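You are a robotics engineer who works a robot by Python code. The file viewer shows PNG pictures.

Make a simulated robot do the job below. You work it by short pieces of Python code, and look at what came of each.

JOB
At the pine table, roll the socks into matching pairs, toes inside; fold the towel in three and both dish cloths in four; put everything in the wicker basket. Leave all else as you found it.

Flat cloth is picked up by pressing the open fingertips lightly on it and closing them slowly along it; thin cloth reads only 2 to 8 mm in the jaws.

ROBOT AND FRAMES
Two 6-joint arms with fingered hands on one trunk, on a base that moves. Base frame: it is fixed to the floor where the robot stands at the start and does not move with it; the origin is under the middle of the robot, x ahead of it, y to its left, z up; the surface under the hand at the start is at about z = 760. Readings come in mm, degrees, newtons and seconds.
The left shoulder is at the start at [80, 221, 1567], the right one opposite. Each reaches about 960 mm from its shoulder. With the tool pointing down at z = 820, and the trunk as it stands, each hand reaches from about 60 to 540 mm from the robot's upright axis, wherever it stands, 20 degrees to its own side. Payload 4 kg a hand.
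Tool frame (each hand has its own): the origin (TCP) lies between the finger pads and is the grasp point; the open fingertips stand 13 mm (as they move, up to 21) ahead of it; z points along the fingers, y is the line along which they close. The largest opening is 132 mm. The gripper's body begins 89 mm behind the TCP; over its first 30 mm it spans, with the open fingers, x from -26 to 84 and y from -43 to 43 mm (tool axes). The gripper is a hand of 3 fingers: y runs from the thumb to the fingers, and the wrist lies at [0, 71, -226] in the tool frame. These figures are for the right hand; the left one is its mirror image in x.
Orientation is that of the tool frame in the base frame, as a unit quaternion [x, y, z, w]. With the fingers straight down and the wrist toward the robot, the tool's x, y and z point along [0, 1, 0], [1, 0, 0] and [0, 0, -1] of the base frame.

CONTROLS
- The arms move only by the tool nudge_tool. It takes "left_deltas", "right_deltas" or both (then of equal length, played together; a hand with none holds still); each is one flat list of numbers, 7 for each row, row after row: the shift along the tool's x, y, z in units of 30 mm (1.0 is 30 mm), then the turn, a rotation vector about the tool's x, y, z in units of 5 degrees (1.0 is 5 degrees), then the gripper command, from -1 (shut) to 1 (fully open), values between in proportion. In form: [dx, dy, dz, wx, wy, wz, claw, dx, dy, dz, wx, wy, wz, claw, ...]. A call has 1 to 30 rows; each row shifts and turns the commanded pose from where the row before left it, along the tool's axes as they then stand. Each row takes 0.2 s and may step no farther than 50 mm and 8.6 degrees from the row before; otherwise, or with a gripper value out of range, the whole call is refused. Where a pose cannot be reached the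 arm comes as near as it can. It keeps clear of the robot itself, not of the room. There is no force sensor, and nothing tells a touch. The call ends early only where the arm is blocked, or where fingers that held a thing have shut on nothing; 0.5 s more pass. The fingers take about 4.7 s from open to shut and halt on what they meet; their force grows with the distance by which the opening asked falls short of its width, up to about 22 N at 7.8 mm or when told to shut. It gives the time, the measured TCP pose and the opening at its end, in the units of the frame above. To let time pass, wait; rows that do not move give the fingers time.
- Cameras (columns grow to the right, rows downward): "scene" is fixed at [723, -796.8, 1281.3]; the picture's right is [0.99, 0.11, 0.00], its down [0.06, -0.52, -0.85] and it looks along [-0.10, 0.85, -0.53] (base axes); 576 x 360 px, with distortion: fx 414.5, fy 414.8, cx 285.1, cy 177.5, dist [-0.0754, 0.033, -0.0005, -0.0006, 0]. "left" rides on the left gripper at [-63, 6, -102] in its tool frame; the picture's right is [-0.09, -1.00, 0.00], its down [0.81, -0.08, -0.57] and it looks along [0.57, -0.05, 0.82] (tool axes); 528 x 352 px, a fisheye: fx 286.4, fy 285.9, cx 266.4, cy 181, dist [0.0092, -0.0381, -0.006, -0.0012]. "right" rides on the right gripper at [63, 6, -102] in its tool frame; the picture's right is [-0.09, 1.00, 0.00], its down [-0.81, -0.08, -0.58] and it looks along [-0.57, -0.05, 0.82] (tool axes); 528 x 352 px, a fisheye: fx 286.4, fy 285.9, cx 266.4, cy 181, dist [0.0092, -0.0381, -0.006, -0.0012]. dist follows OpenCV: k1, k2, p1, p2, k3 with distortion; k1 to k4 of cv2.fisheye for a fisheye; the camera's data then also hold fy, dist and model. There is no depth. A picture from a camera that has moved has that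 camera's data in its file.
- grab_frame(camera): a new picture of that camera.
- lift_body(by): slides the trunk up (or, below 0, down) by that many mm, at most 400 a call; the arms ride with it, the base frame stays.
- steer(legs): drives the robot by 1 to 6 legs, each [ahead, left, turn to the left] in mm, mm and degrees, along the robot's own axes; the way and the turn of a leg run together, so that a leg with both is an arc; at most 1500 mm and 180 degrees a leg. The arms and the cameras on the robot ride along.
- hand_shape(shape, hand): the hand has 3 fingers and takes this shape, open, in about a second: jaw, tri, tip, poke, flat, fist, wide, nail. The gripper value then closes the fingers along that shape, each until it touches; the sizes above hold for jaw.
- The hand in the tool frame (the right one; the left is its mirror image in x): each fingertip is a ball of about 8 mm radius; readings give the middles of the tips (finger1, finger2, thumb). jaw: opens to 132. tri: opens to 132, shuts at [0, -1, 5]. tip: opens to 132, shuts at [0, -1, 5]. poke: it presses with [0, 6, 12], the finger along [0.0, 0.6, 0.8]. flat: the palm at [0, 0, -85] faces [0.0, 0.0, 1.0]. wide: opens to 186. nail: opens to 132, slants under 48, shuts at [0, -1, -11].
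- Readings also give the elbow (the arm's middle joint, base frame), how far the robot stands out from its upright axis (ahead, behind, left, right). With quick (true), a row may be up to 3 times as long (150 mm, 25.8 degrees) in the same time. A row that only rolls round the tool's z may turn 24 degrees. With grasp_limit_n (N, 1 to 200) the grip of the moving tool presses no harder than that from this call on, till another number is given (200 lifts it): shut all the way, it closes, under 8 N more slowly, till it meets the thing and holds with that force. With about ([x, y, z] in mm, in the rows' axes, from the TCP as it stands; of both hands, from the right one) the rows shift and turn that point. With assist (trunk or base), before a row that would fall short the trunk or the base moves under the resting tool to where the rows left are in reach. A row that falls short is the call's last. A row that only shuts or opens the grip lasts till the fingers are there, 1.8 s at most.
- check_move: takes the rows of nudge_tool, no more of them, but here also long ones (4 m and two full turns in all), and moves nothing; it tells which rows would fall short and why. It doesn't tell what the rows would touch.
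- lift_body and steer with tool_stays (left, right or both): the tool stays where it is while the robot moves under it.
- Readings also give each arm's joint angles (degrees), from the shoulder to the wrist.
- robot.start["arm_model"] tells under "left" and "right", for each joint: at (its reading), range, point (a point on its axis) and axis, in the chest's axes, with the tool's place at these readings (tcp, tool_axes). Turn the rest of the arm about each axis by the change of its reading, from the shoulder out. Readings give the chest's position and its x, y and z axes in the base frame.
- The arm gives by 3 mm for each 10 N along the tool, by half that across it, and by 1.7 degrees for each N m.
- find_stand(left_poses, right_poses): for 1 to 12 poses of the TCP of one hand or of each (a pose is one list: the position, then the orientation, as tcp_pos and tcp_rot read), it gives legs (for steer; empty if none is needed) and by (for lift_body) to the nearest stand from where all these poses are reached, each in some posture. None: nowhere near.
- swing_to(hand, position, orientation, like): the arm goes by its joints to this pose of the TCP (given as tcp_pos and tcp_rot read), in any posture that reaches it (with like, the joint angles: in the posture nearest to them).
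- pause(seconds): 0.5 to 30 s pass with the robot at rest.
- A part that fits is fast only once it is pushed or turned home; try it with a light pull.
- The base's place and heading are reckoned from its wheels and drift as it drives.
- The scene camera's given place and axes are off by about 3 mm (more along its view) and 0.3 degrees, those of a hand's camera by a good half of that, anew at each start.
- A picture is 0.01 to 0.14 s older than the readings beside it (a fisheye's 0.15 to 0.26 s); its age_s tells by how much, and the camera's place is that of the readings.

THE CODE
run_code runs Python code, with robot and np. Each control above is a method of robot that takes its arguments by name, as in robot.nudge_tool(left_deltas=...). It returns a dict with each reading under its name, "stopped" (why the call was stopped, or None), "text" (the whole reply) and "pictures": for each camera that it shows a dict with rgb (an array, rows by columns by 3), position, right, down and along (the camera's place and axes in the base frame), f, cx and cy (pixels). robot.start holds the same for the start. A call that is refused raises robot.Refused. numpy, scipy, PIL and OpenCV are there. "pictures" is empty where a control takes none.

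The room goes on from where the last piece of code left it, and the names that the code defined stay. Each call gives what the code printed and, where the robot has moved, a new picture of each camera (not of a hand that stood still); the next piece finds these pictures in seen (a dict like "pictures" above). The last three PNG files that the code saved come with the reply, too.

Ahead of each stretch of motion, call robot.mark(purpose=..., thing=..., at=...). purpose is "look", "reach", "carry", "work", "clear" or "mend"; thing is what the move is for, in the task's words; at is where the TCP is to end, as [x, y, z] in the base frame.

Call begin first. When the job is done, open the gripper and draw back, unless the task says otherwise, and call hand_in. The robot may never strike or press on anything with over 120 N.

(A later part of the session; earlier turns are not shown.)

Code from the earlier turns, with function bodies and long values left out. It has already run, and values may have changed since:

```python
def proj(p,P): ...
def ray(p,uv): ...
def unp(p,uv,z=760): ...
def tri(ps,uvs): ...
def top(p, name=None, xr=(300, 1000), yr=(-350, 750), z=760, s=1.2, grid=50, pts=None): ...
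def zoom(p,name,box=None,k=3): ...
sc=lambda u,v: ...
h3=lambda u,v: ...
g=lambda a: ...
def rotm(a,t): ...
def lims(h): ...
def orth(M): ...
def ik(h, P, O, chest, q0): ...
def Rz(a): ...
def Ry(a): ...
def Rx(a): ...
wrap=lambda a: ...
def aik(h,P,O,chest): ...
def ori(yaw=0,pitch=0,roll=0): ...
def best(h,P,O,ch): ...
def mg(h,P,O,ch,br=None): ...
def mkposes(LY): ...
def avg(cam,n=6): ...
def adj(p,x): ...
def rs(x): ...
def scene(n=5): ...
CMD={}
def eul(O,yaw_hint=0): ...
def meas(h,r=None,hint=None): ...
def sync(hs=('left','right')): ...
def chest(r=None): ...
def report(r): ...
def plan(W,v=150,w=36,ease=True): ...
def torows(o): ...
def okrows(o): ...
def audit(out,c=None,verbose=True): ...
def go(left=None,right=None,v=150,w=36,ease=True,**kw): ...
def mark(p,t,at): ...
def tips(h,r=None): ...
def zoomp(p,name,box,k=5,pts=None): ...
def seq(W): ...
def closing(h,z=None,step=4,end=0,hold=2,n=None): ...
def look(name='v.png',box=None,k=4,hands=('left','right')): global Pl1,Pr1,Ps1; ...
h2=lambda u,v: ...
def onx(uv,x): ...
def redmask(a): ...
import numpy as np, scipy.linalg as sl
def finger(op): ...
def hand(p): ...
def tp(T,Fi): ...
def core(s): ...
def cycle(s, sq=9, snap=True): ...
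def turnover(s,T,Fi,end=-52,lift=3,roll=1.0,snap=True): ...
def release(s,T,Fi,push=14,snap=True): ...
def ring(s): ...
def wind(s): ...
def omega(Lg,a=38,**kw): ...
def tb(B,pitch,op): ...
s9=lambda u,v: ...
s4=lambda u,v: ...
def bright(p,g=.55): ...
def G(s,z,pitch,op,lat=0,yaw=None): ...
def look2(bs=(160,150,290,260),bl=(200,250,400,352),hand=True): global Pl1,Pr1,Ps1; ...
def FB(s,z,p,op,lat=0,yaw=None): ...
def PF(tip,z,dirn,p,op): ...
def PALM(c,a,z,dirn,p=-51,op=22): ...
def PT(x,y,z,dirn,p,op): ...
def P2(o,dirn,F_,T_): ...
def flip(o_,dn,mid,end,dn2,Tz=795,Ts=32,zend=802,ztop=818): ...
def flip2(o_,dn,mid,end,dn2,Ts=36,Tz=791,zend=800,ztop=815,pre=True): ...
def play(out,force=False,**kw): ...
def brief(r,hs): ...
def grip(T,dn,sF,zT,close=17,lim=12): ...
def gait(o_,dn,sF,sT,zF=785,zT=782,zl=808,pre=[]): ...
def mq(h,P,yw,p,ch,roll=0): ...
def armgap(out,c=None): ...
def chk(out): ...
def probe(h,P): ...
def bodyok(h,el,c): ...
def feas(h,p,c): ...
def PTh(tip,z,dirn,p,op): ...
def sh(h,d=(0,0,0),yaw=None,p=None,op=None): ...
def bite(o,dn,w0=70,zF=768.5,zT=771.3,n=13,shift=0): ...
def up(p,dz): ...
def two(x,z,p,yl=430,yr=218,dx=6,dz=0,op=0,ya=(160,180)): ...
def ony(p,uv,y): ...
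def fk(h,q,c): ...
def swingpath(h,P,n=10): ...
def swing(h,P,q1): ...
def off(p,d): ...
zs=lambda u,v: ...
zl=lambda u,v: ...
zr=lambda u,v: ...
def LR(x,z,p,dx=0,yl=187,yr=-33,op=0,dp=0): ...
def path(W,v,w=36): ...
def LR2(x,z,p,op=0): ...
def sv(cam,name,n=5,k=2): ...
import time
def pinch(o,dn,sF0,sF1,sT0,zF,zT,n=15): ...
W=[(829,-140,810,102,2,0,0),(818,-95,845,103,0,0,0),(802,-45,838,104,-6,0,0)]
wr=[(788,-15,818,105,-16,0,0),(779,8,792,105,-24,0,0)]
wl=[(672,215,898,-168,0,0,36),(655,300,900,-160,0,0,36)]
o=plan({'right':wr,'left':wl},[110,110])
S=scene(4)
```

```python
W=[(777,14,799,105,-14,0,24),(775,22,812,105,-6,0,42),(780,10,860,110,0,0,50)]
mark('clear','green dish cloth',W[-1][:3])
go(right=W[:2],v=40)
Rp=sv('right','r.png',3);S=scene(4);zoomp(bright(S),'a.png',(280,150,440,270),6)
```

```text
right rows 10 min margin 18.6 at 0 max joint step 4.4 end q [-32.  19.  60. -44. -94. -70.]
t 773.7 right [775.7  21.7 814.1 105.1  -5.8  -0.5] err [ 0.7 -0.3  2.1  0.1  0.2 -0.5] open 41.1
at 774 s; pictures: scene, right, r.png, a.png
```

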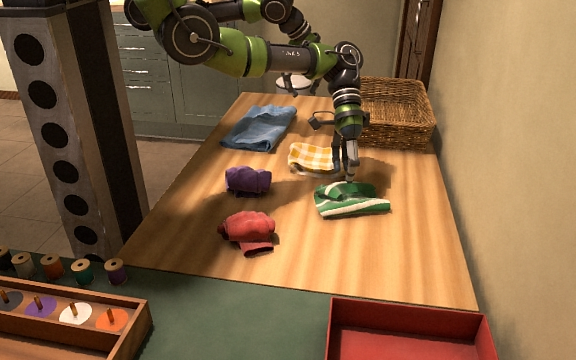

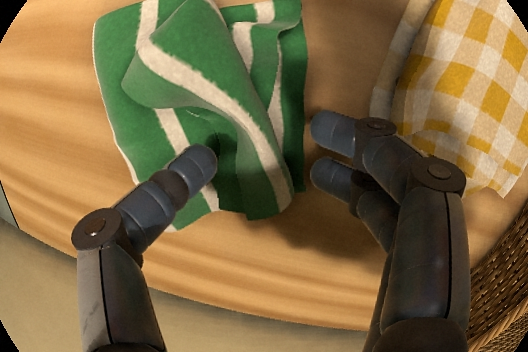

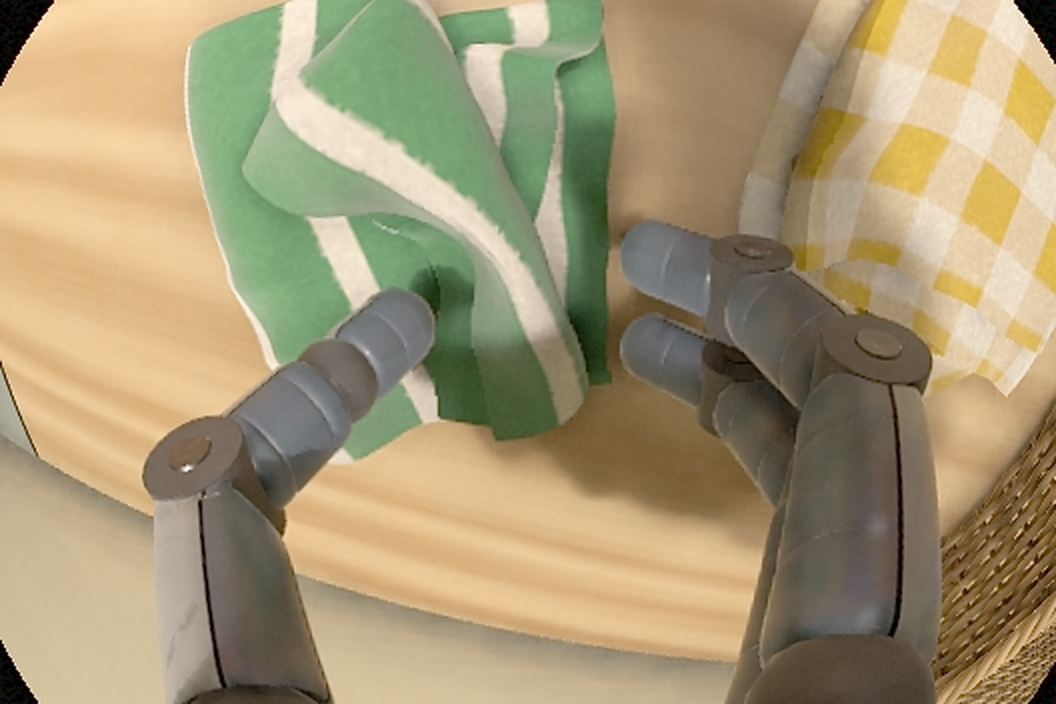

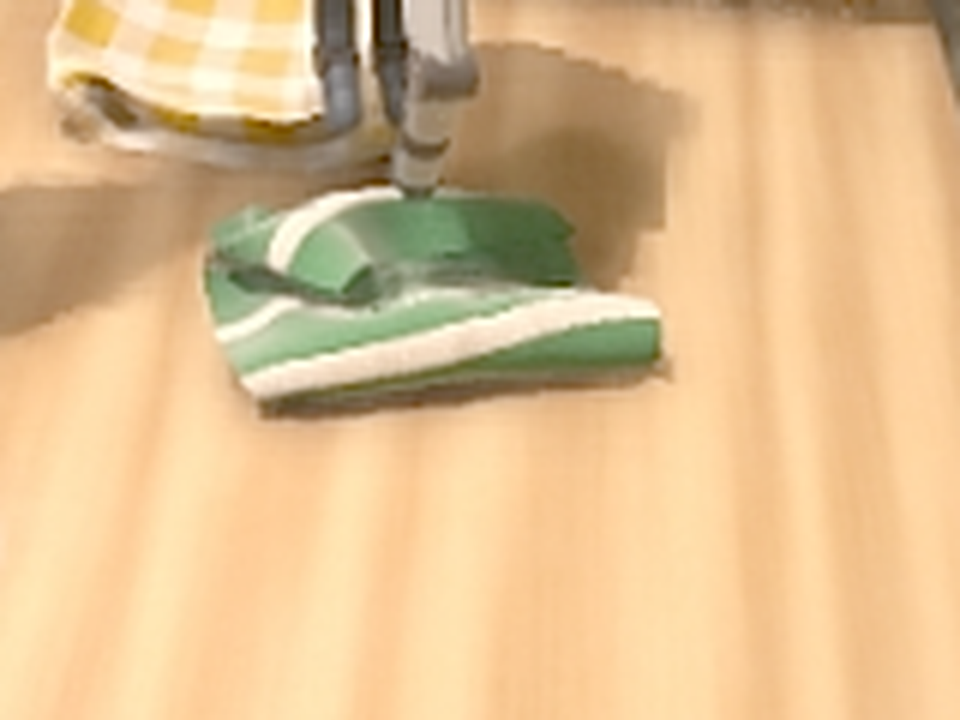

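```python
S=scene(10);Lp=avg('left',5)
zoomp(bright(S),'a.png',(305,170,400,230),10)
zoomp(bright(Lp),'l.png',(190,255,310,345),8)
top(bright(Rp),'r.png',(680,900),(-130,90),z=778,s=4.2,grid=20)
print('tube corner',tri([Rp,S],[(122,87),(280+365/6,150+290/6)]))
print('far bottom corner',tri([Rp,S],[(219,210),(280+582/6,150+285/6)]))
print('far top corner',tri([Rp,S],[(247.5,220),(280+572/6,150+240/6)]))
print('stripe kink',tri([Rp,S],[(143,46),(280+280/6,150+262/6)]))
```

```text
tube corner (array([763.1, -61.2, 785.9]), [array([0. , 2.7]), array([-0.7,  0.2])])
far bottom corner (array([851.4,  -6.3, 761.3]), [array([-0.7, -5.9]), array([ 1.5, -1.3])])
far top corner (array([848.8,  15.5, 767.7]), [array([-0.9, -6.7]), array([ 1.5, -1.4])])
stripe kink (array([735.9, -47.3, 787.4]), [array([ 0.1, -3.9]), array([ 0.9, -0.1])])
at 774 s; pictures: a.png, l.png, r.png
```

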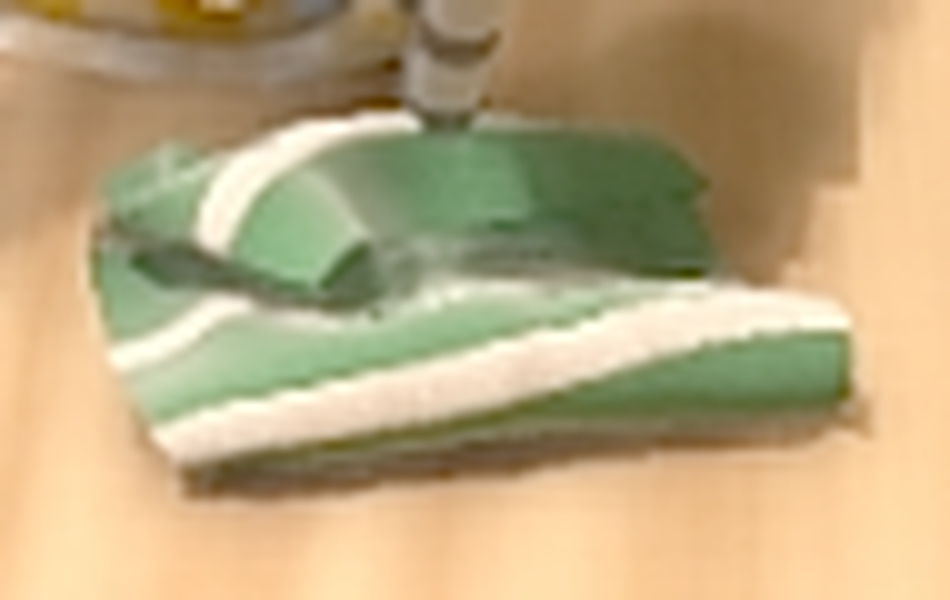

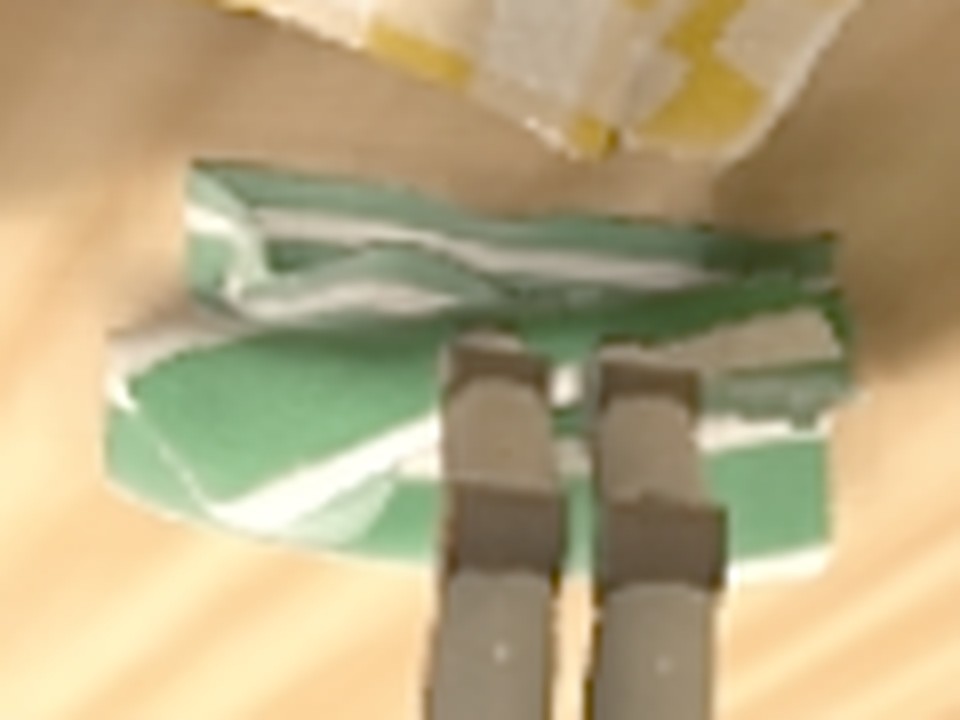

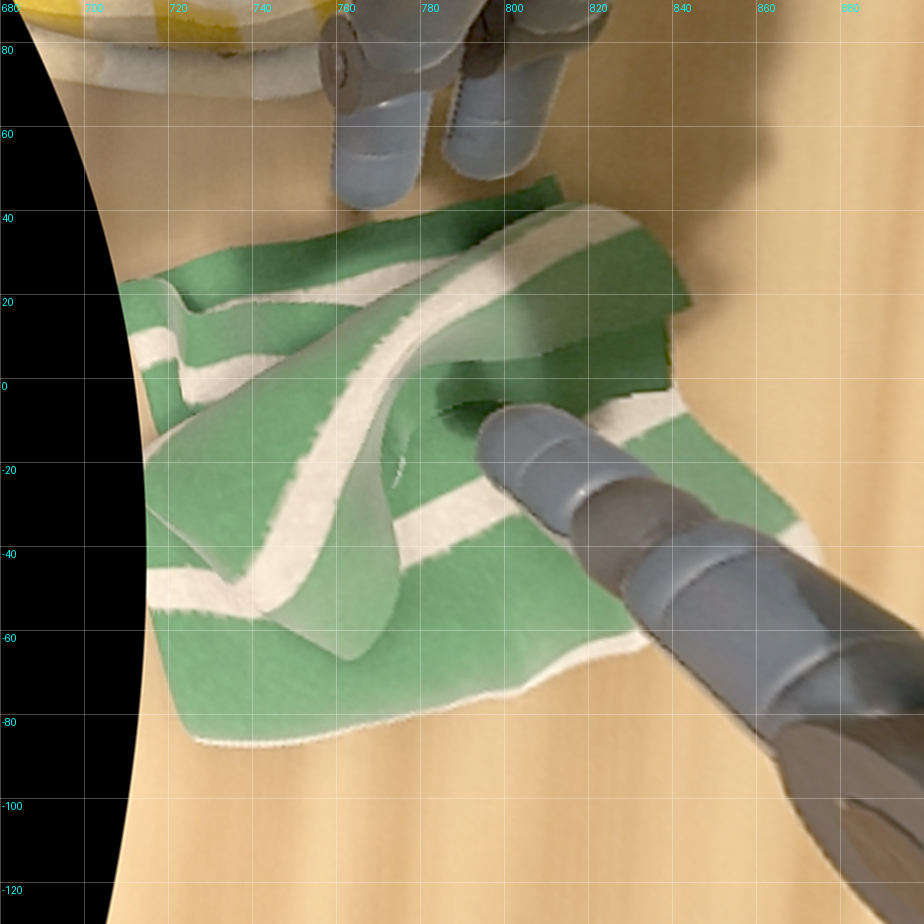

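```python
print(unp(S,(305+185/10,170+480/10),764),unp(S,(305+520/10,170+440/10),764),unp(S,(305+850/10,170+400/10),764))
oE=(812,-83); dE=-70
start=P2(oE,dE,(-45,800),(4,800))
mark('reach','green dish cloth',start[:3])
go(right=[(790,-25,822,108,-2,0,36),start],v=70)
Rp=sv('right','r.png',3);S=scene(4);zoomp(bright(S),'a.png',(280,150,440,270),6)
top(bright(Rp),'b.png',(700,900),(-130,50),z=772,s=4.8,grid=20)
```

```text
[[ 730.  -104.5  764. ]] [[799.8 -83.  764. ]] [[871.  -61.1 764. ]]
right rows 8 min margin 20.6 at 0 max joint step 3.2 end q [-18.  15.  66. -41. -82. -85.]
t 775.8 right [805.7 -64.2 806.4 109.8   0.3  -0.3] err [ 0.7 -0.5  1.6 -0.2  0.3 -0.3] open 34.3
at 776 s; pictures: scene, right, r.png, a.png, b.png
```

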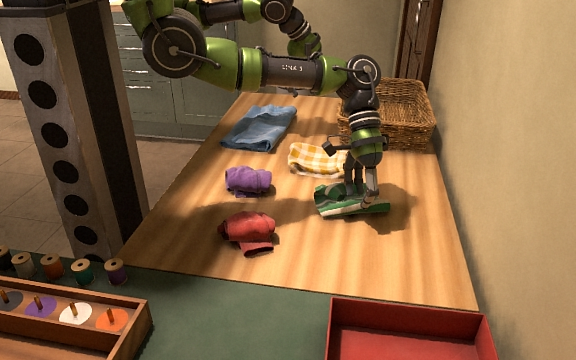

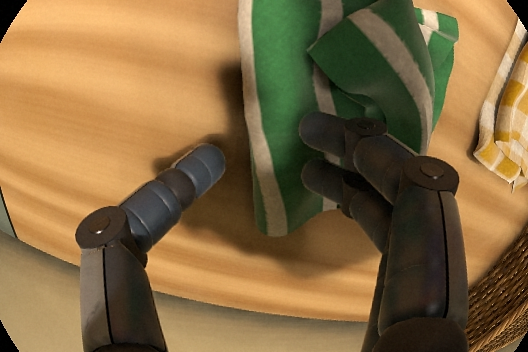

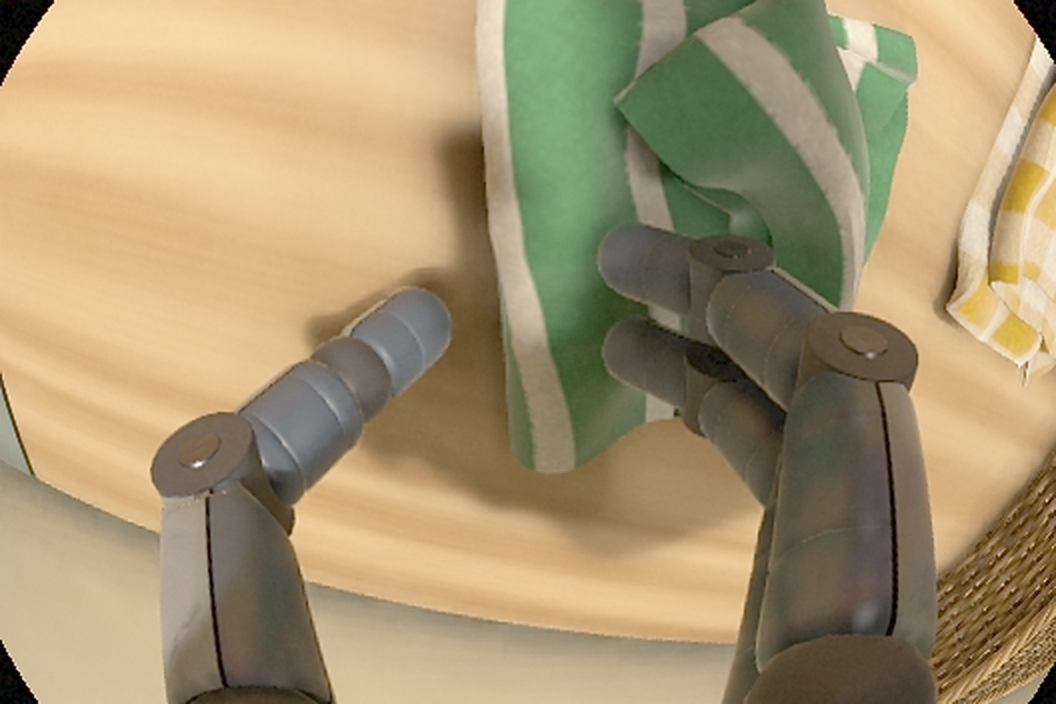

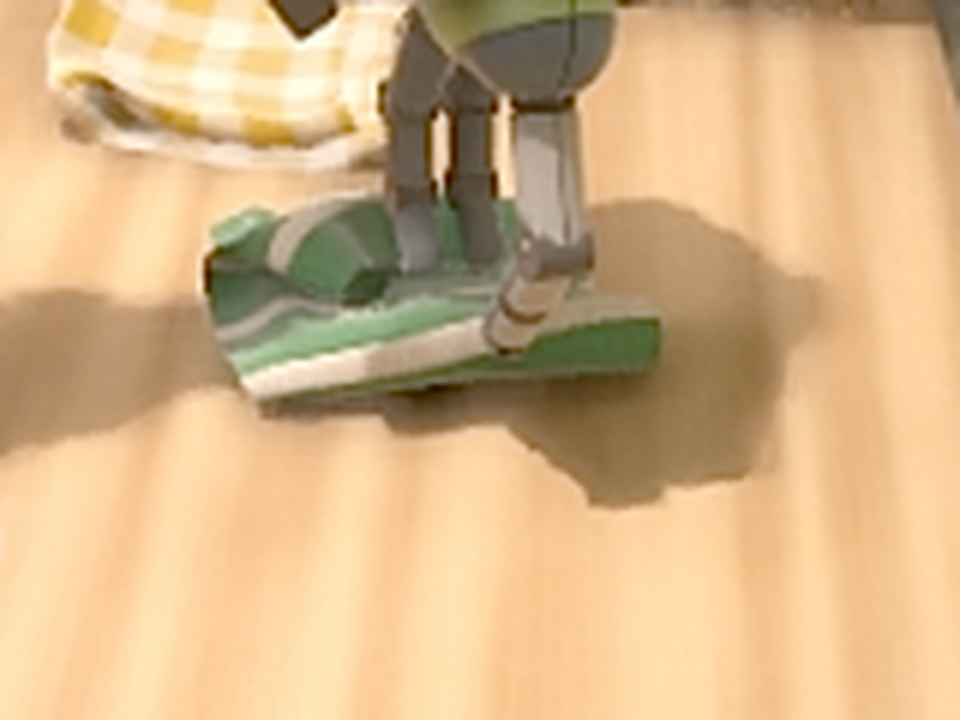

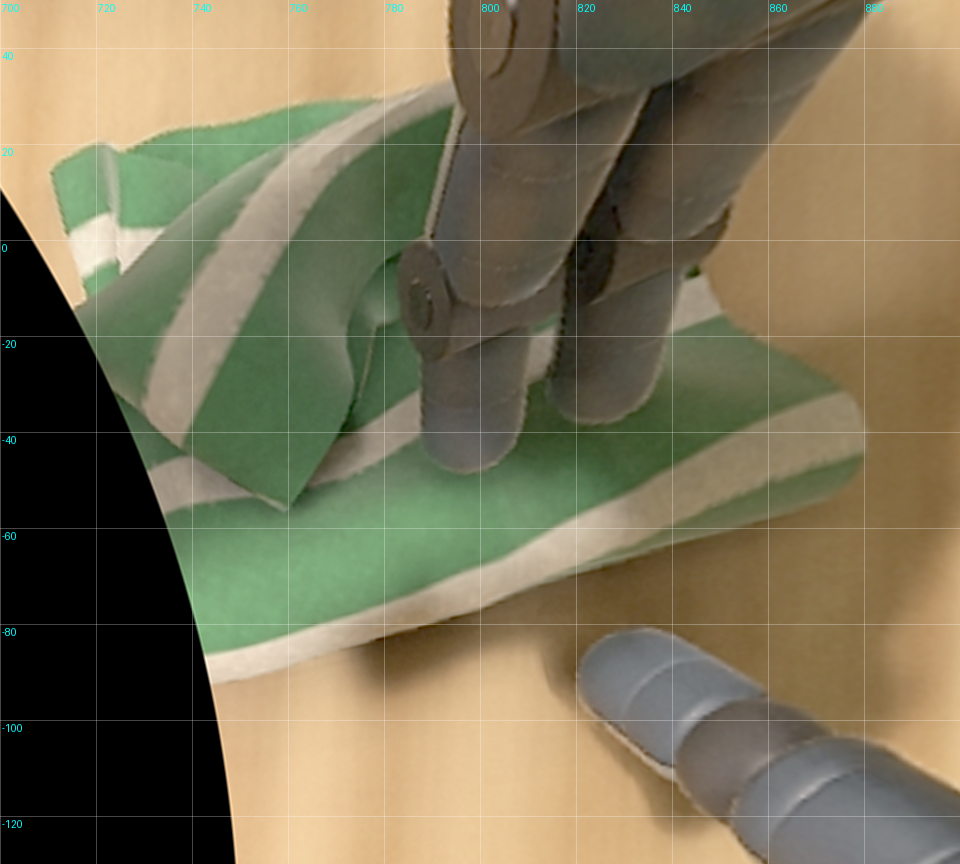

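```python
oE=(811,-82); dE=-71
BR=pinch(oE,dE,-48,-28,1,771.2,769.0,n=10)
go(right=[up(BR[0],9),BR[0]],v=[50,25])
print(tips('right'))
mark('work','green dish cloth',BR[-1][:3])
play(seq({'right':BR[1:]+[BR[-1]]*2}))
Rp=sv('right','r0.png',3)
go(right=[off(BR[-1],(-4,12,50))],v=60)
Rp=sv('right','r.png',3);S=scene(4);zoomp(bright(S),'a.png',(280,150,440,270),6)
```

```text
right rows 5 min margin 32.7 at 0 max joint step 2.3 end q [-18.  17.  59. -39. -78. -82.]
t 777.1 right [804.  -60.5 777.1 108.9   2.7  -0.3] err [ 0.6 -0.5  2.2 -0.1  0.2 -0.3] open 34.6
[[784.1 -40.3 773.3]
 [807.5 -33.4 773.9]
 [811.7 -84.6 771.6]]
right rows 12 min margin 37.1 at 0 max joint step 0.2 end q [-17.  17.  59. -38. -78. -82.]
t 779.8 right [804.7 -63.  776.5 108.9   2.7  -0.3] err [ 0.1  0.3  1.6 -0.1 -0.1 -0.3] open 11.7
right rows 6 min margin 28.8 at 6 max joint step 2.7 end q [-19.  14.  71. -37. -86. -87.]
t 781.6 right [800.8 -51.7 826.7 108.9   2.7  -0.3] err [ 0.2 -0.4  1.8 -0.1 -0.1 -0.3] open 11.4
at 782 s; pictures: scene, right, r0.png, r.png, a.png
```

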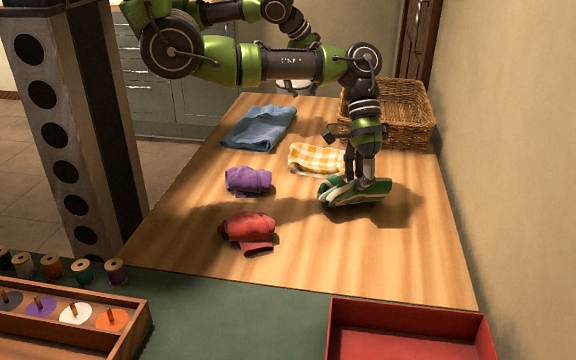

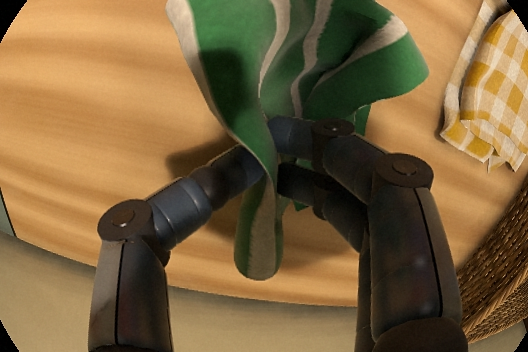

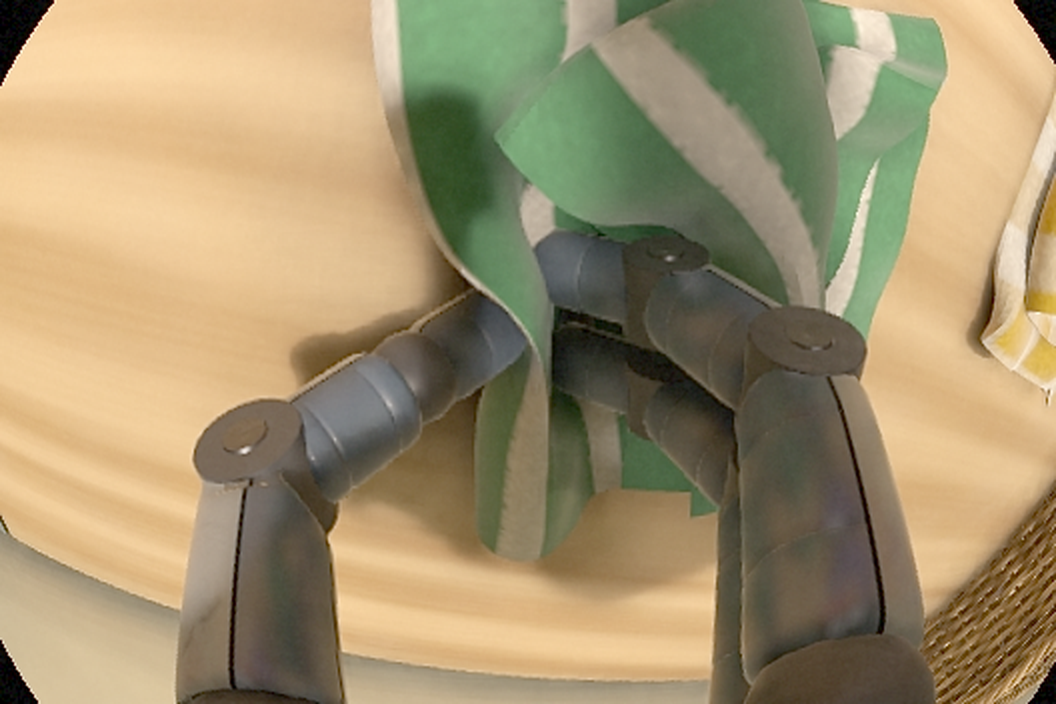

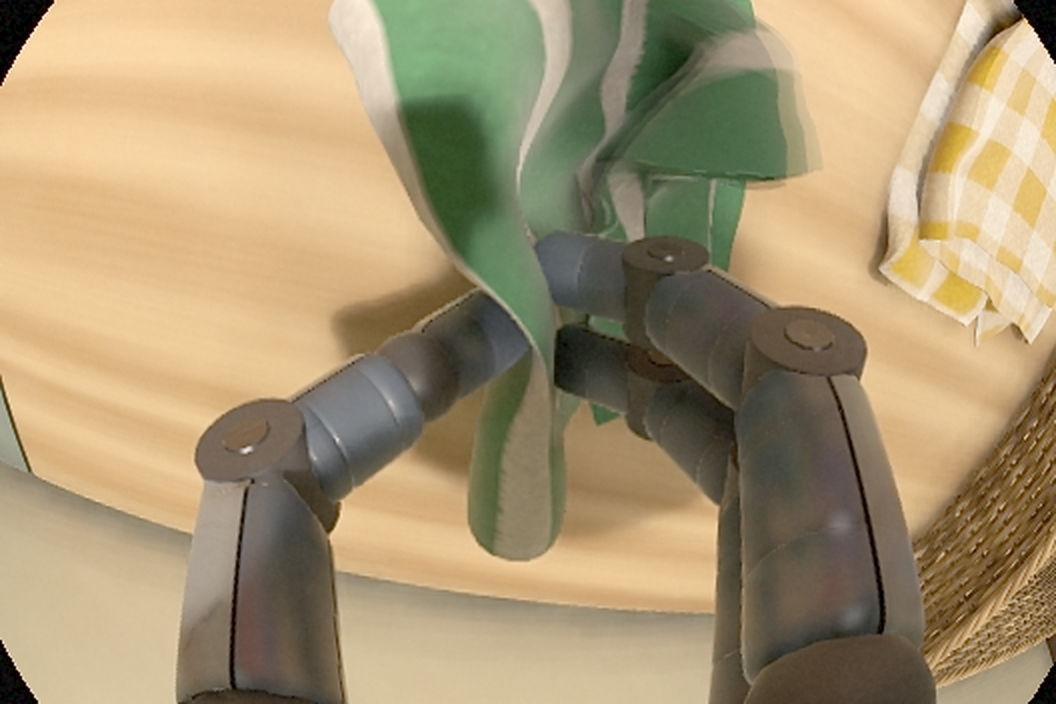

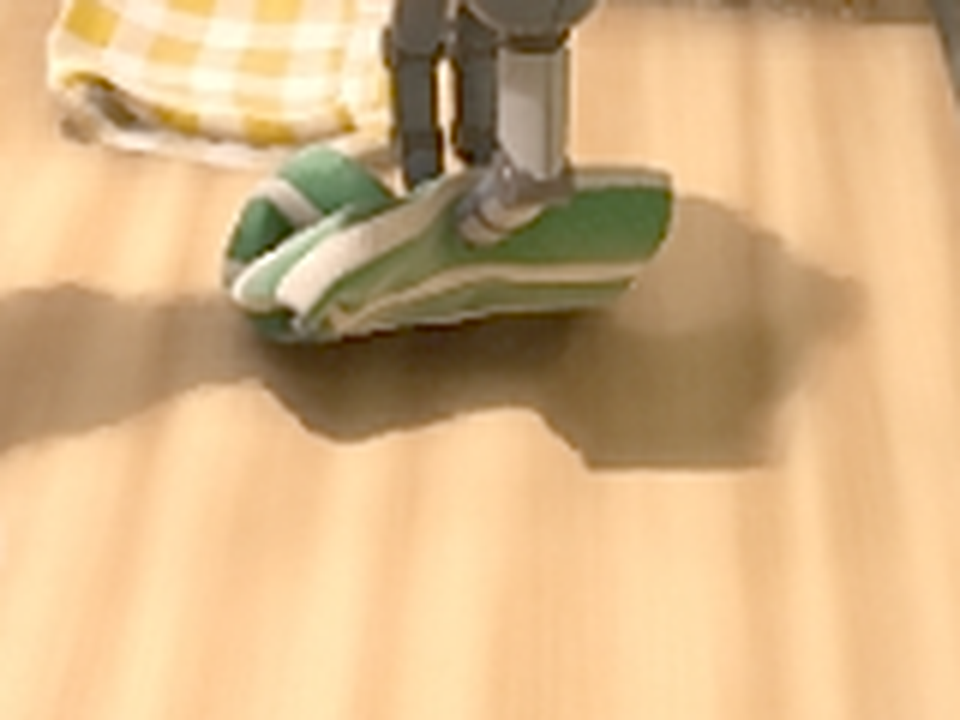

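```python
W=[(806,-25,890,109,4,0,0),(822,5,950,109,6,0,0)]
go(right=W,v=90)
time.sleep(2)
Rp=sv('right','r.png',3);S=scene(4);zoomp(bright(S),'a.png',(300,100,440,230),7);Lp=sv('left','l.png',3)
```

```text
right rows 9 min margin 11.3 at 9 max joint step 2.7 end q [ -22.   20.   84.  -35. -104.  -95.]
t 784.7 right [822.    4.3 952.  108.9   6.2  -0.3] err [ 0.  -0.7  2.  -0.1  0.2 -0.3] open 11.4
at 787 s; pictures: scene, right, r.png, a.png, l.png
```

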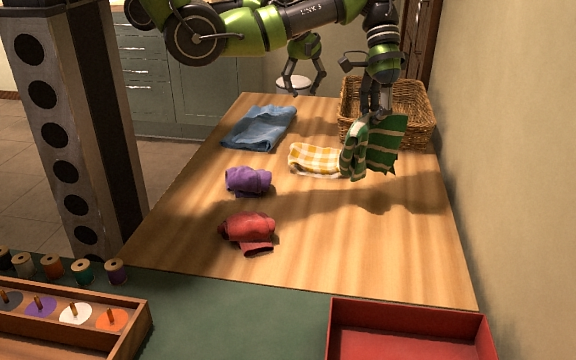

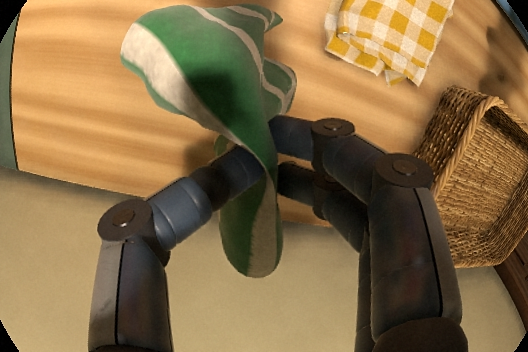

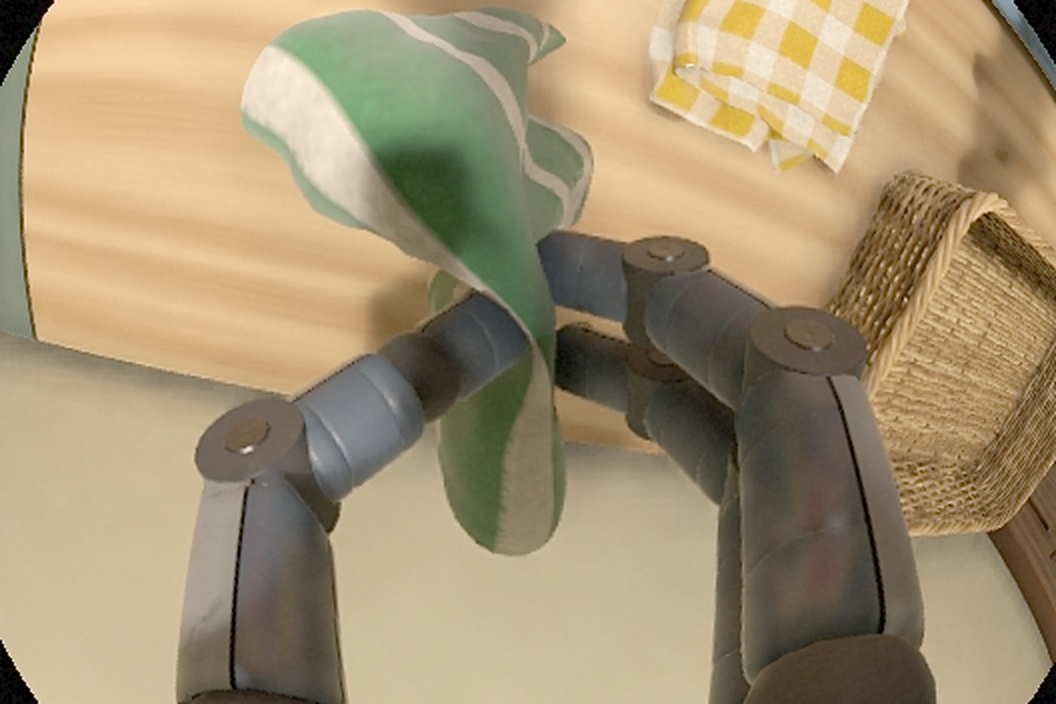

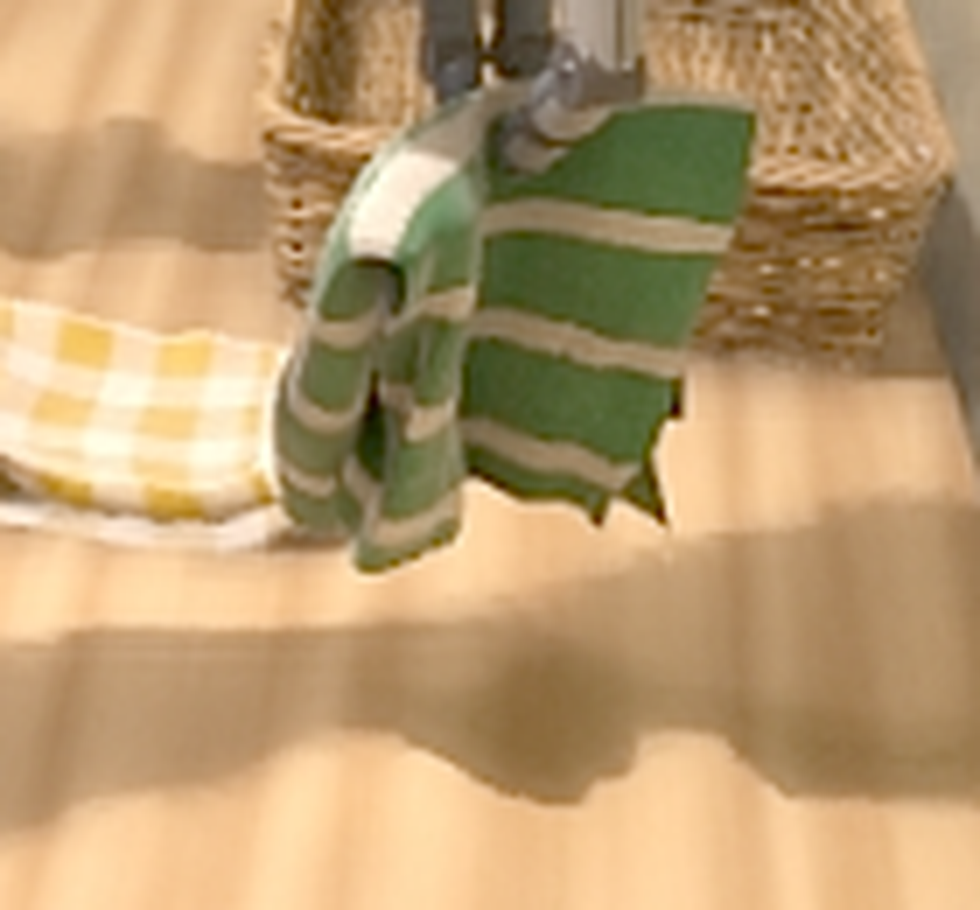

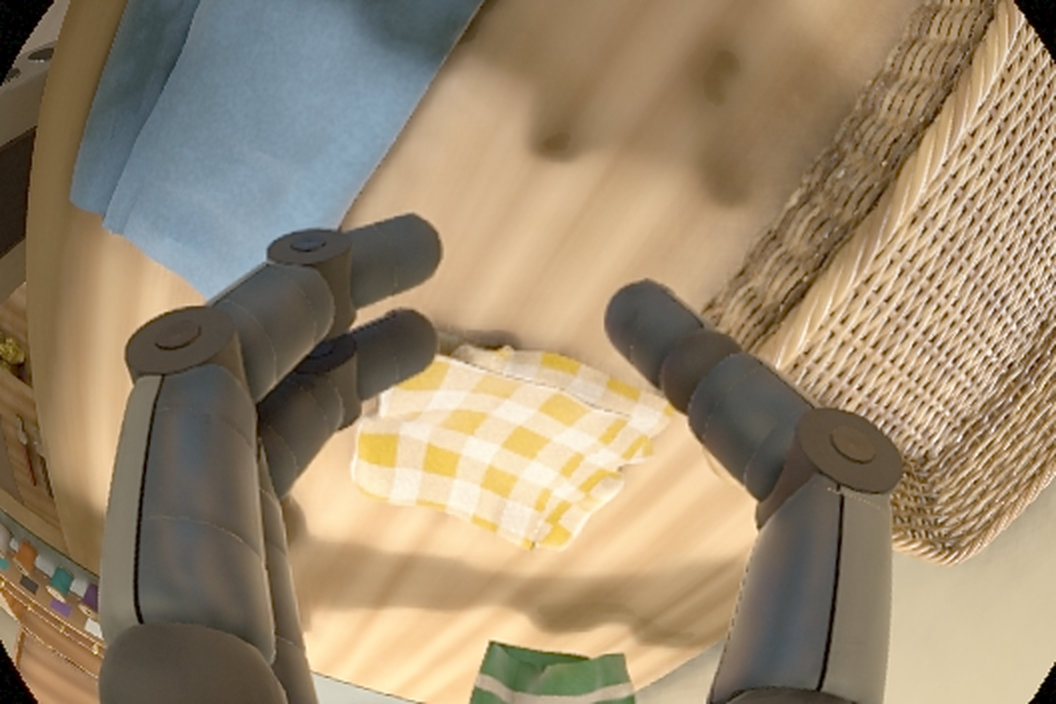

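```python
print('crease tube end',tri([S,Rp],[(300+375/7,100+255/7),(124,48)]))
print('crease far end',tri([S,Rp],[(300+755/7,100+112/7),(260,277)]))
print('finger-side leg tube corner',tri([Lp,Rp],[(247,321),(282,20)]))
for z in (795,810,825): print(z,unp(S,(300+365/7,100+572/7),z),unp(S,(300+598/7,100+525/7),z),unp(S,(300+665/7,100+523/7),z),unp(Lp,(247,321),z),unp(Lp,(311,327),z))
for cz in (1472,1520):
  c2=(np.array([302,252,cz]),0.5)
  print(cz)
  for P in [(862,184,1015,100,8),(880,290,1015,88,8),(880,290,1015,88,18),(880,290,920,88,5),(884,360,850,88,-8),(888,425,792,88,-18),(888,425,792,88,-5)]:
    print(P,feas('right',P+(0,0),c2))
```

```text
crease tube end (array([781.5, -63.7, 934.4]), [array([ 1.7, -0.2]), array([ 1.2, -7.4])])
crease far end (array([893.3,  16.9, 951.2]), [array([ 1. , -1.2]), array([-0.9, -5.3])])
finger-side leg tube corner (array([762. ,  17.3, 819. ]), [array([1.7, 0.2]), array([-0.3, -2.8])])
795 [[789.3  -5.3 795. ]] [[866.4  32.4 795. ]] [[888.6  36.1 795. ]] [[776.7 -27.4 795. ]] [[880.5  -7.4 795. ]]
810 [[787.2 -29.6 810. ]] [[862.    6.9 810. ]] [[883.5  10.5 810. ]] [[766.    0.3 810. ]] [[862.4  18.8 810. ]]
825 [[785.2 -53.9 825. ]] [[857.6 -18.6 825. ]] [[878.4 -15.1 825. ]] [[755.4  27.9 825. ]] [[844.2  45.  825. ]]
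1472
(862, 184, 1015, 100, 8) (-1, 154)
(880, 290, 1015, 88, 8) (-6, 99)
(880, 290, 1015, 88, 18) (-4, 120)
(880, 290, 920, 88, 5) (6, 93)
(884, 360, 850, 88, -8) (-99, -99)
(888, 425, 792, 88, -18) (-99, -99)
(888, 425, 792, 88, -5) (-99, -99)
1520
(862, 184, 1015, 100, 8) (5, 158)
(880, 290, 1015, 88, 8) (0, 101)
(880, 290, 1015, 88, 18) (3, 123)
(880, 290, 920, 88, 5) (15, 87)
(884, 360, 850, 88, -8) (-99, -99)
(888, 425, 792, 88, -18) (-99, -99)
(888, 425, 792, 88, -5) (-99, -99)
at 787 s; pictures: none, as the robot has not moved
```

```python
c2=(np.array([301,252,1472.6]),0.6)
for P in [(885,220,1015,150,-3),(940,330,1015,177,-12),(950,330,915,177,-15),(838,330,812,177,5)]: print(P,feas('right',P+(0,0),c2))
mark('carry','green dish cloth',(940,330,1015))
go(right=[(835,20,995,128,3,0,0),(845,40,1018,150,-3,0,0)],v=100)
r=robot.steer(legs=[[42,179,0]]);report(r);sync()
print(CMD)
Rp=sv('right','r.png',3);Lp=sv('left','l.png',3)
```

```text
(885, 220, 1015, 150, -3) (27, 147)
(940, 330, 1015, 177, -12) (32, 109)
(950, 330, 915, 177, -15) (45, 112)
(838, 330, 812, 177, 5) (42, 118)
right rows 7 min margin 11.3 at 0 max joint step 6.7 end q [ -27.   20.   94.  -35.  -88. -129.]
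t 788.5 right [ 845.    38.8 1019.7  150.2   -2.8   -0.1] err [ 0.  -1.2  1.7  0.2  0.2 -0.1] open 11.4
t 790.7 stopped: None
left [ 695.1  484.3  899.7 -159.6    0.2   -0. ] err [ 40.1 184.3  -0.3   0.4   0.2  -0. ] open 33.5 tips [[-10.8, 25.2, 6.7], [11.9, 25.7, 6.0], [0.5, -27.2, 4.5]] q [-5, -20, 0, 120, -18, -63, -152]
right [ 886.7  225.2 1019.6  150.4   -3.    -0.1] err [ 41.7 185.2   1.6   0.4   0.   -0.1] open 11.4 tips [[11.6, 9.1, 3.1], [-12.5, 9.8, 4.2], [0.4, -7.3, 0.7]] q [-27, 19, 0, 96, -35, -89, -130]
{'left': array([ 695.1,  484.3,  899.7, -159.6,    0.2,   -0. ,   36. ]), 'right': array([ 886.7,  225.2, 1019.6,  150.4,   -3. ,   -0.1,    0. ])}
at 792 s; pictures: scene, right, left, r.png, l.png
```

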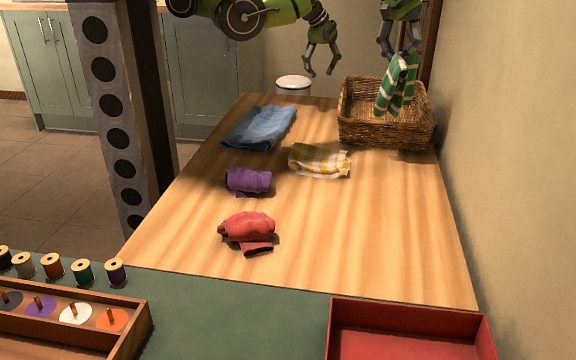

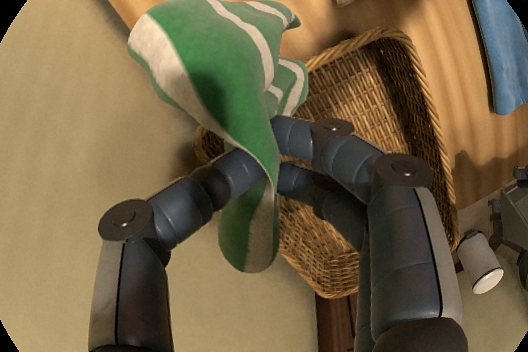

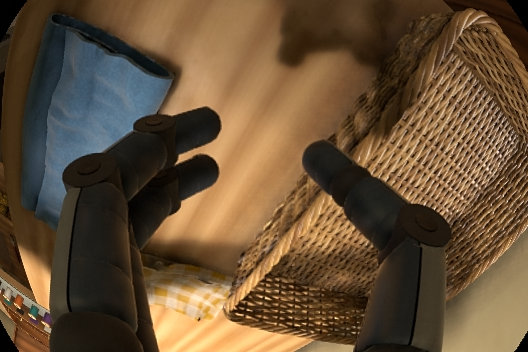

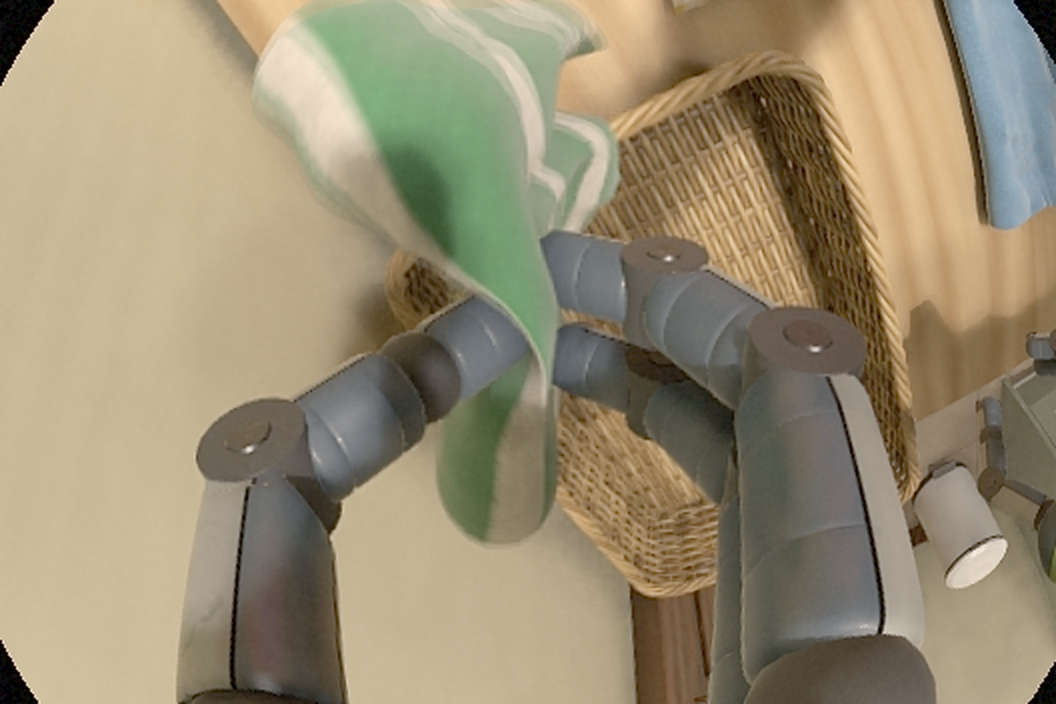

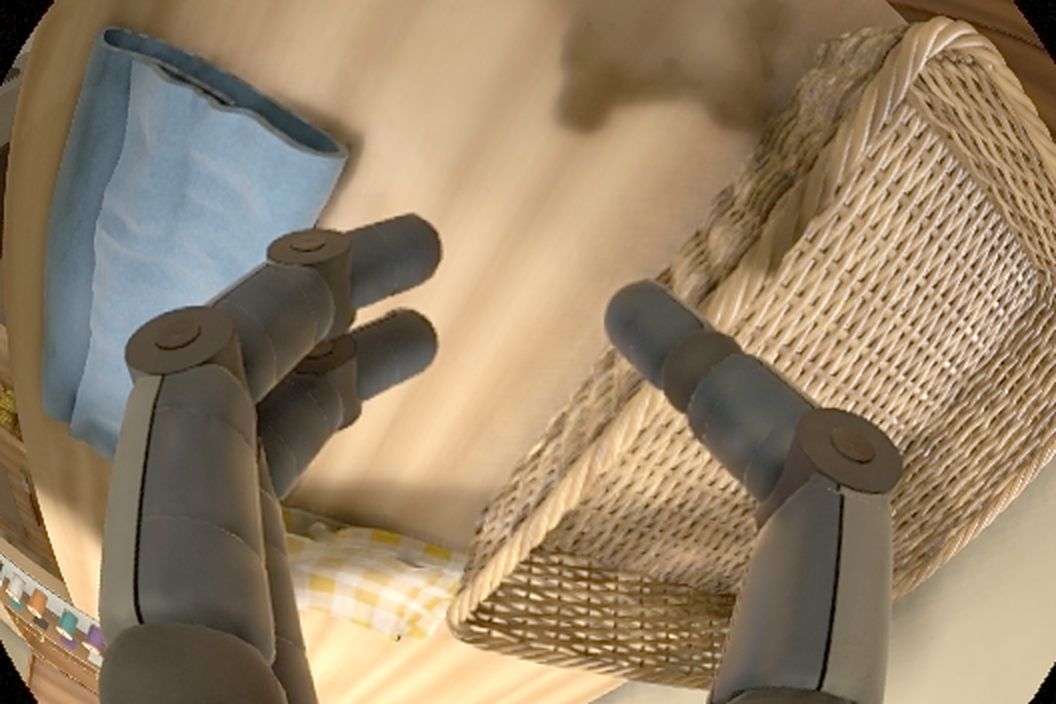

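```python
top(bright(Rp),'a.png',(700,1060),(180,640),z=848,s=2.1,grid=20)
top(bright(Lp),'b.png',(700,1060),(180,640),z=848,s=2.1,grid=20)
top(bright(Lp),'c.png',(700,1060),(180,640),z=766,s=2.1,grid=20)
print('floor near edge (R)',unp(Rp,(372,60),766),unp(Rp,(405,140),766))
```

```text
floor near edge (R) [[786.7 290.8 766. ]] [[792.9 421.7 766. ]]
at 792 s; pictures: a.png, b.png, c.png
```

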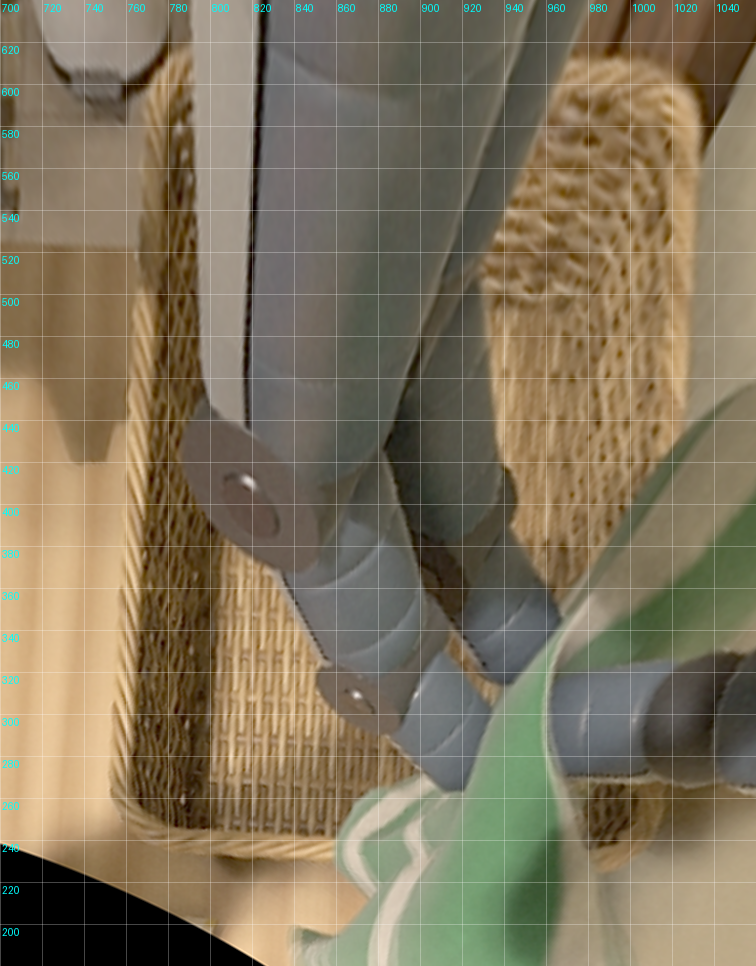

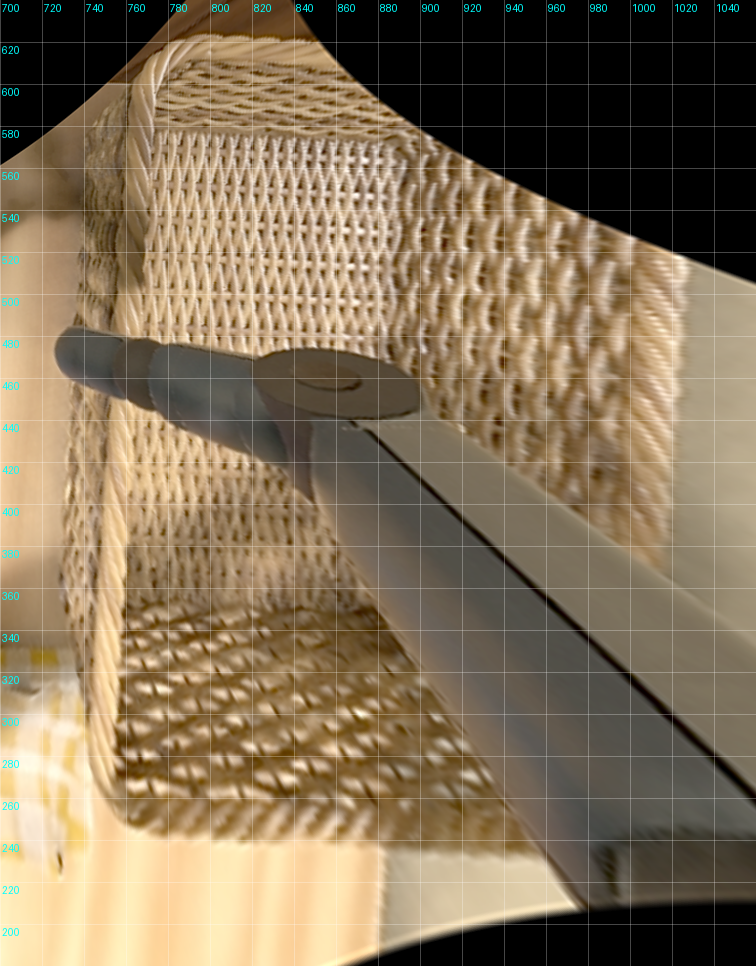

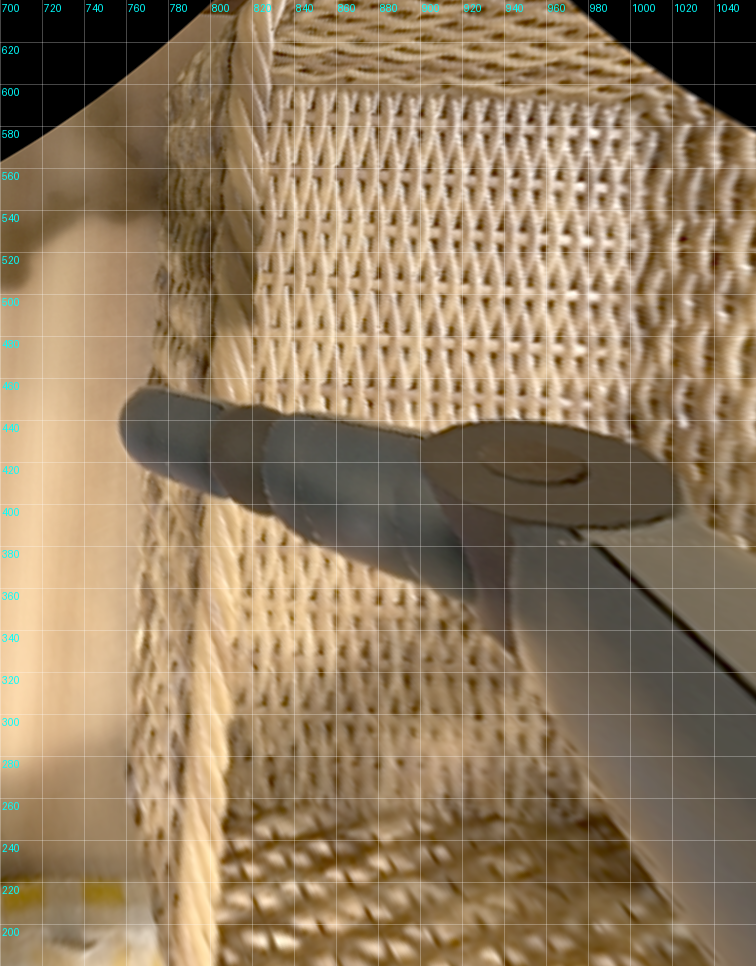

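```python
CMD['left'][4:6]=0;CMD['right'][5]=0
W=[(910,305,1018,168,-8,0,0),(935,340,995,177,-12,0,0),(955,342,945,177,-16,0,0),(966,342,922,177,-18,0,0)]
o=plan({'right':W},[110,90,80,60]);print(armgap(o))
mark('carry','green dish cloth',W[-1][:3])
play(o)
time.sleep(1.5)
Rp=sv('right','r.png',3);Lp=sv('left','l.png',3);S=scene(4);zoomp(bright(S),'a.png',(330,40,460,160),7)
```

```text
205
right rows 13 min margin 26.9 at 0 max joint step 5.1 end q [ -34.   27.   63.  -45.  -47. -123.]
t 794.8 right [965.9 341.2 922.8 176.7 -17.6  -0.4] err [-0.1 -0.8  0.8 -0.3  0.4 -0.4] open 11.2
at 796 s; pictures: scene, right, r.png, l.png, a.png
```

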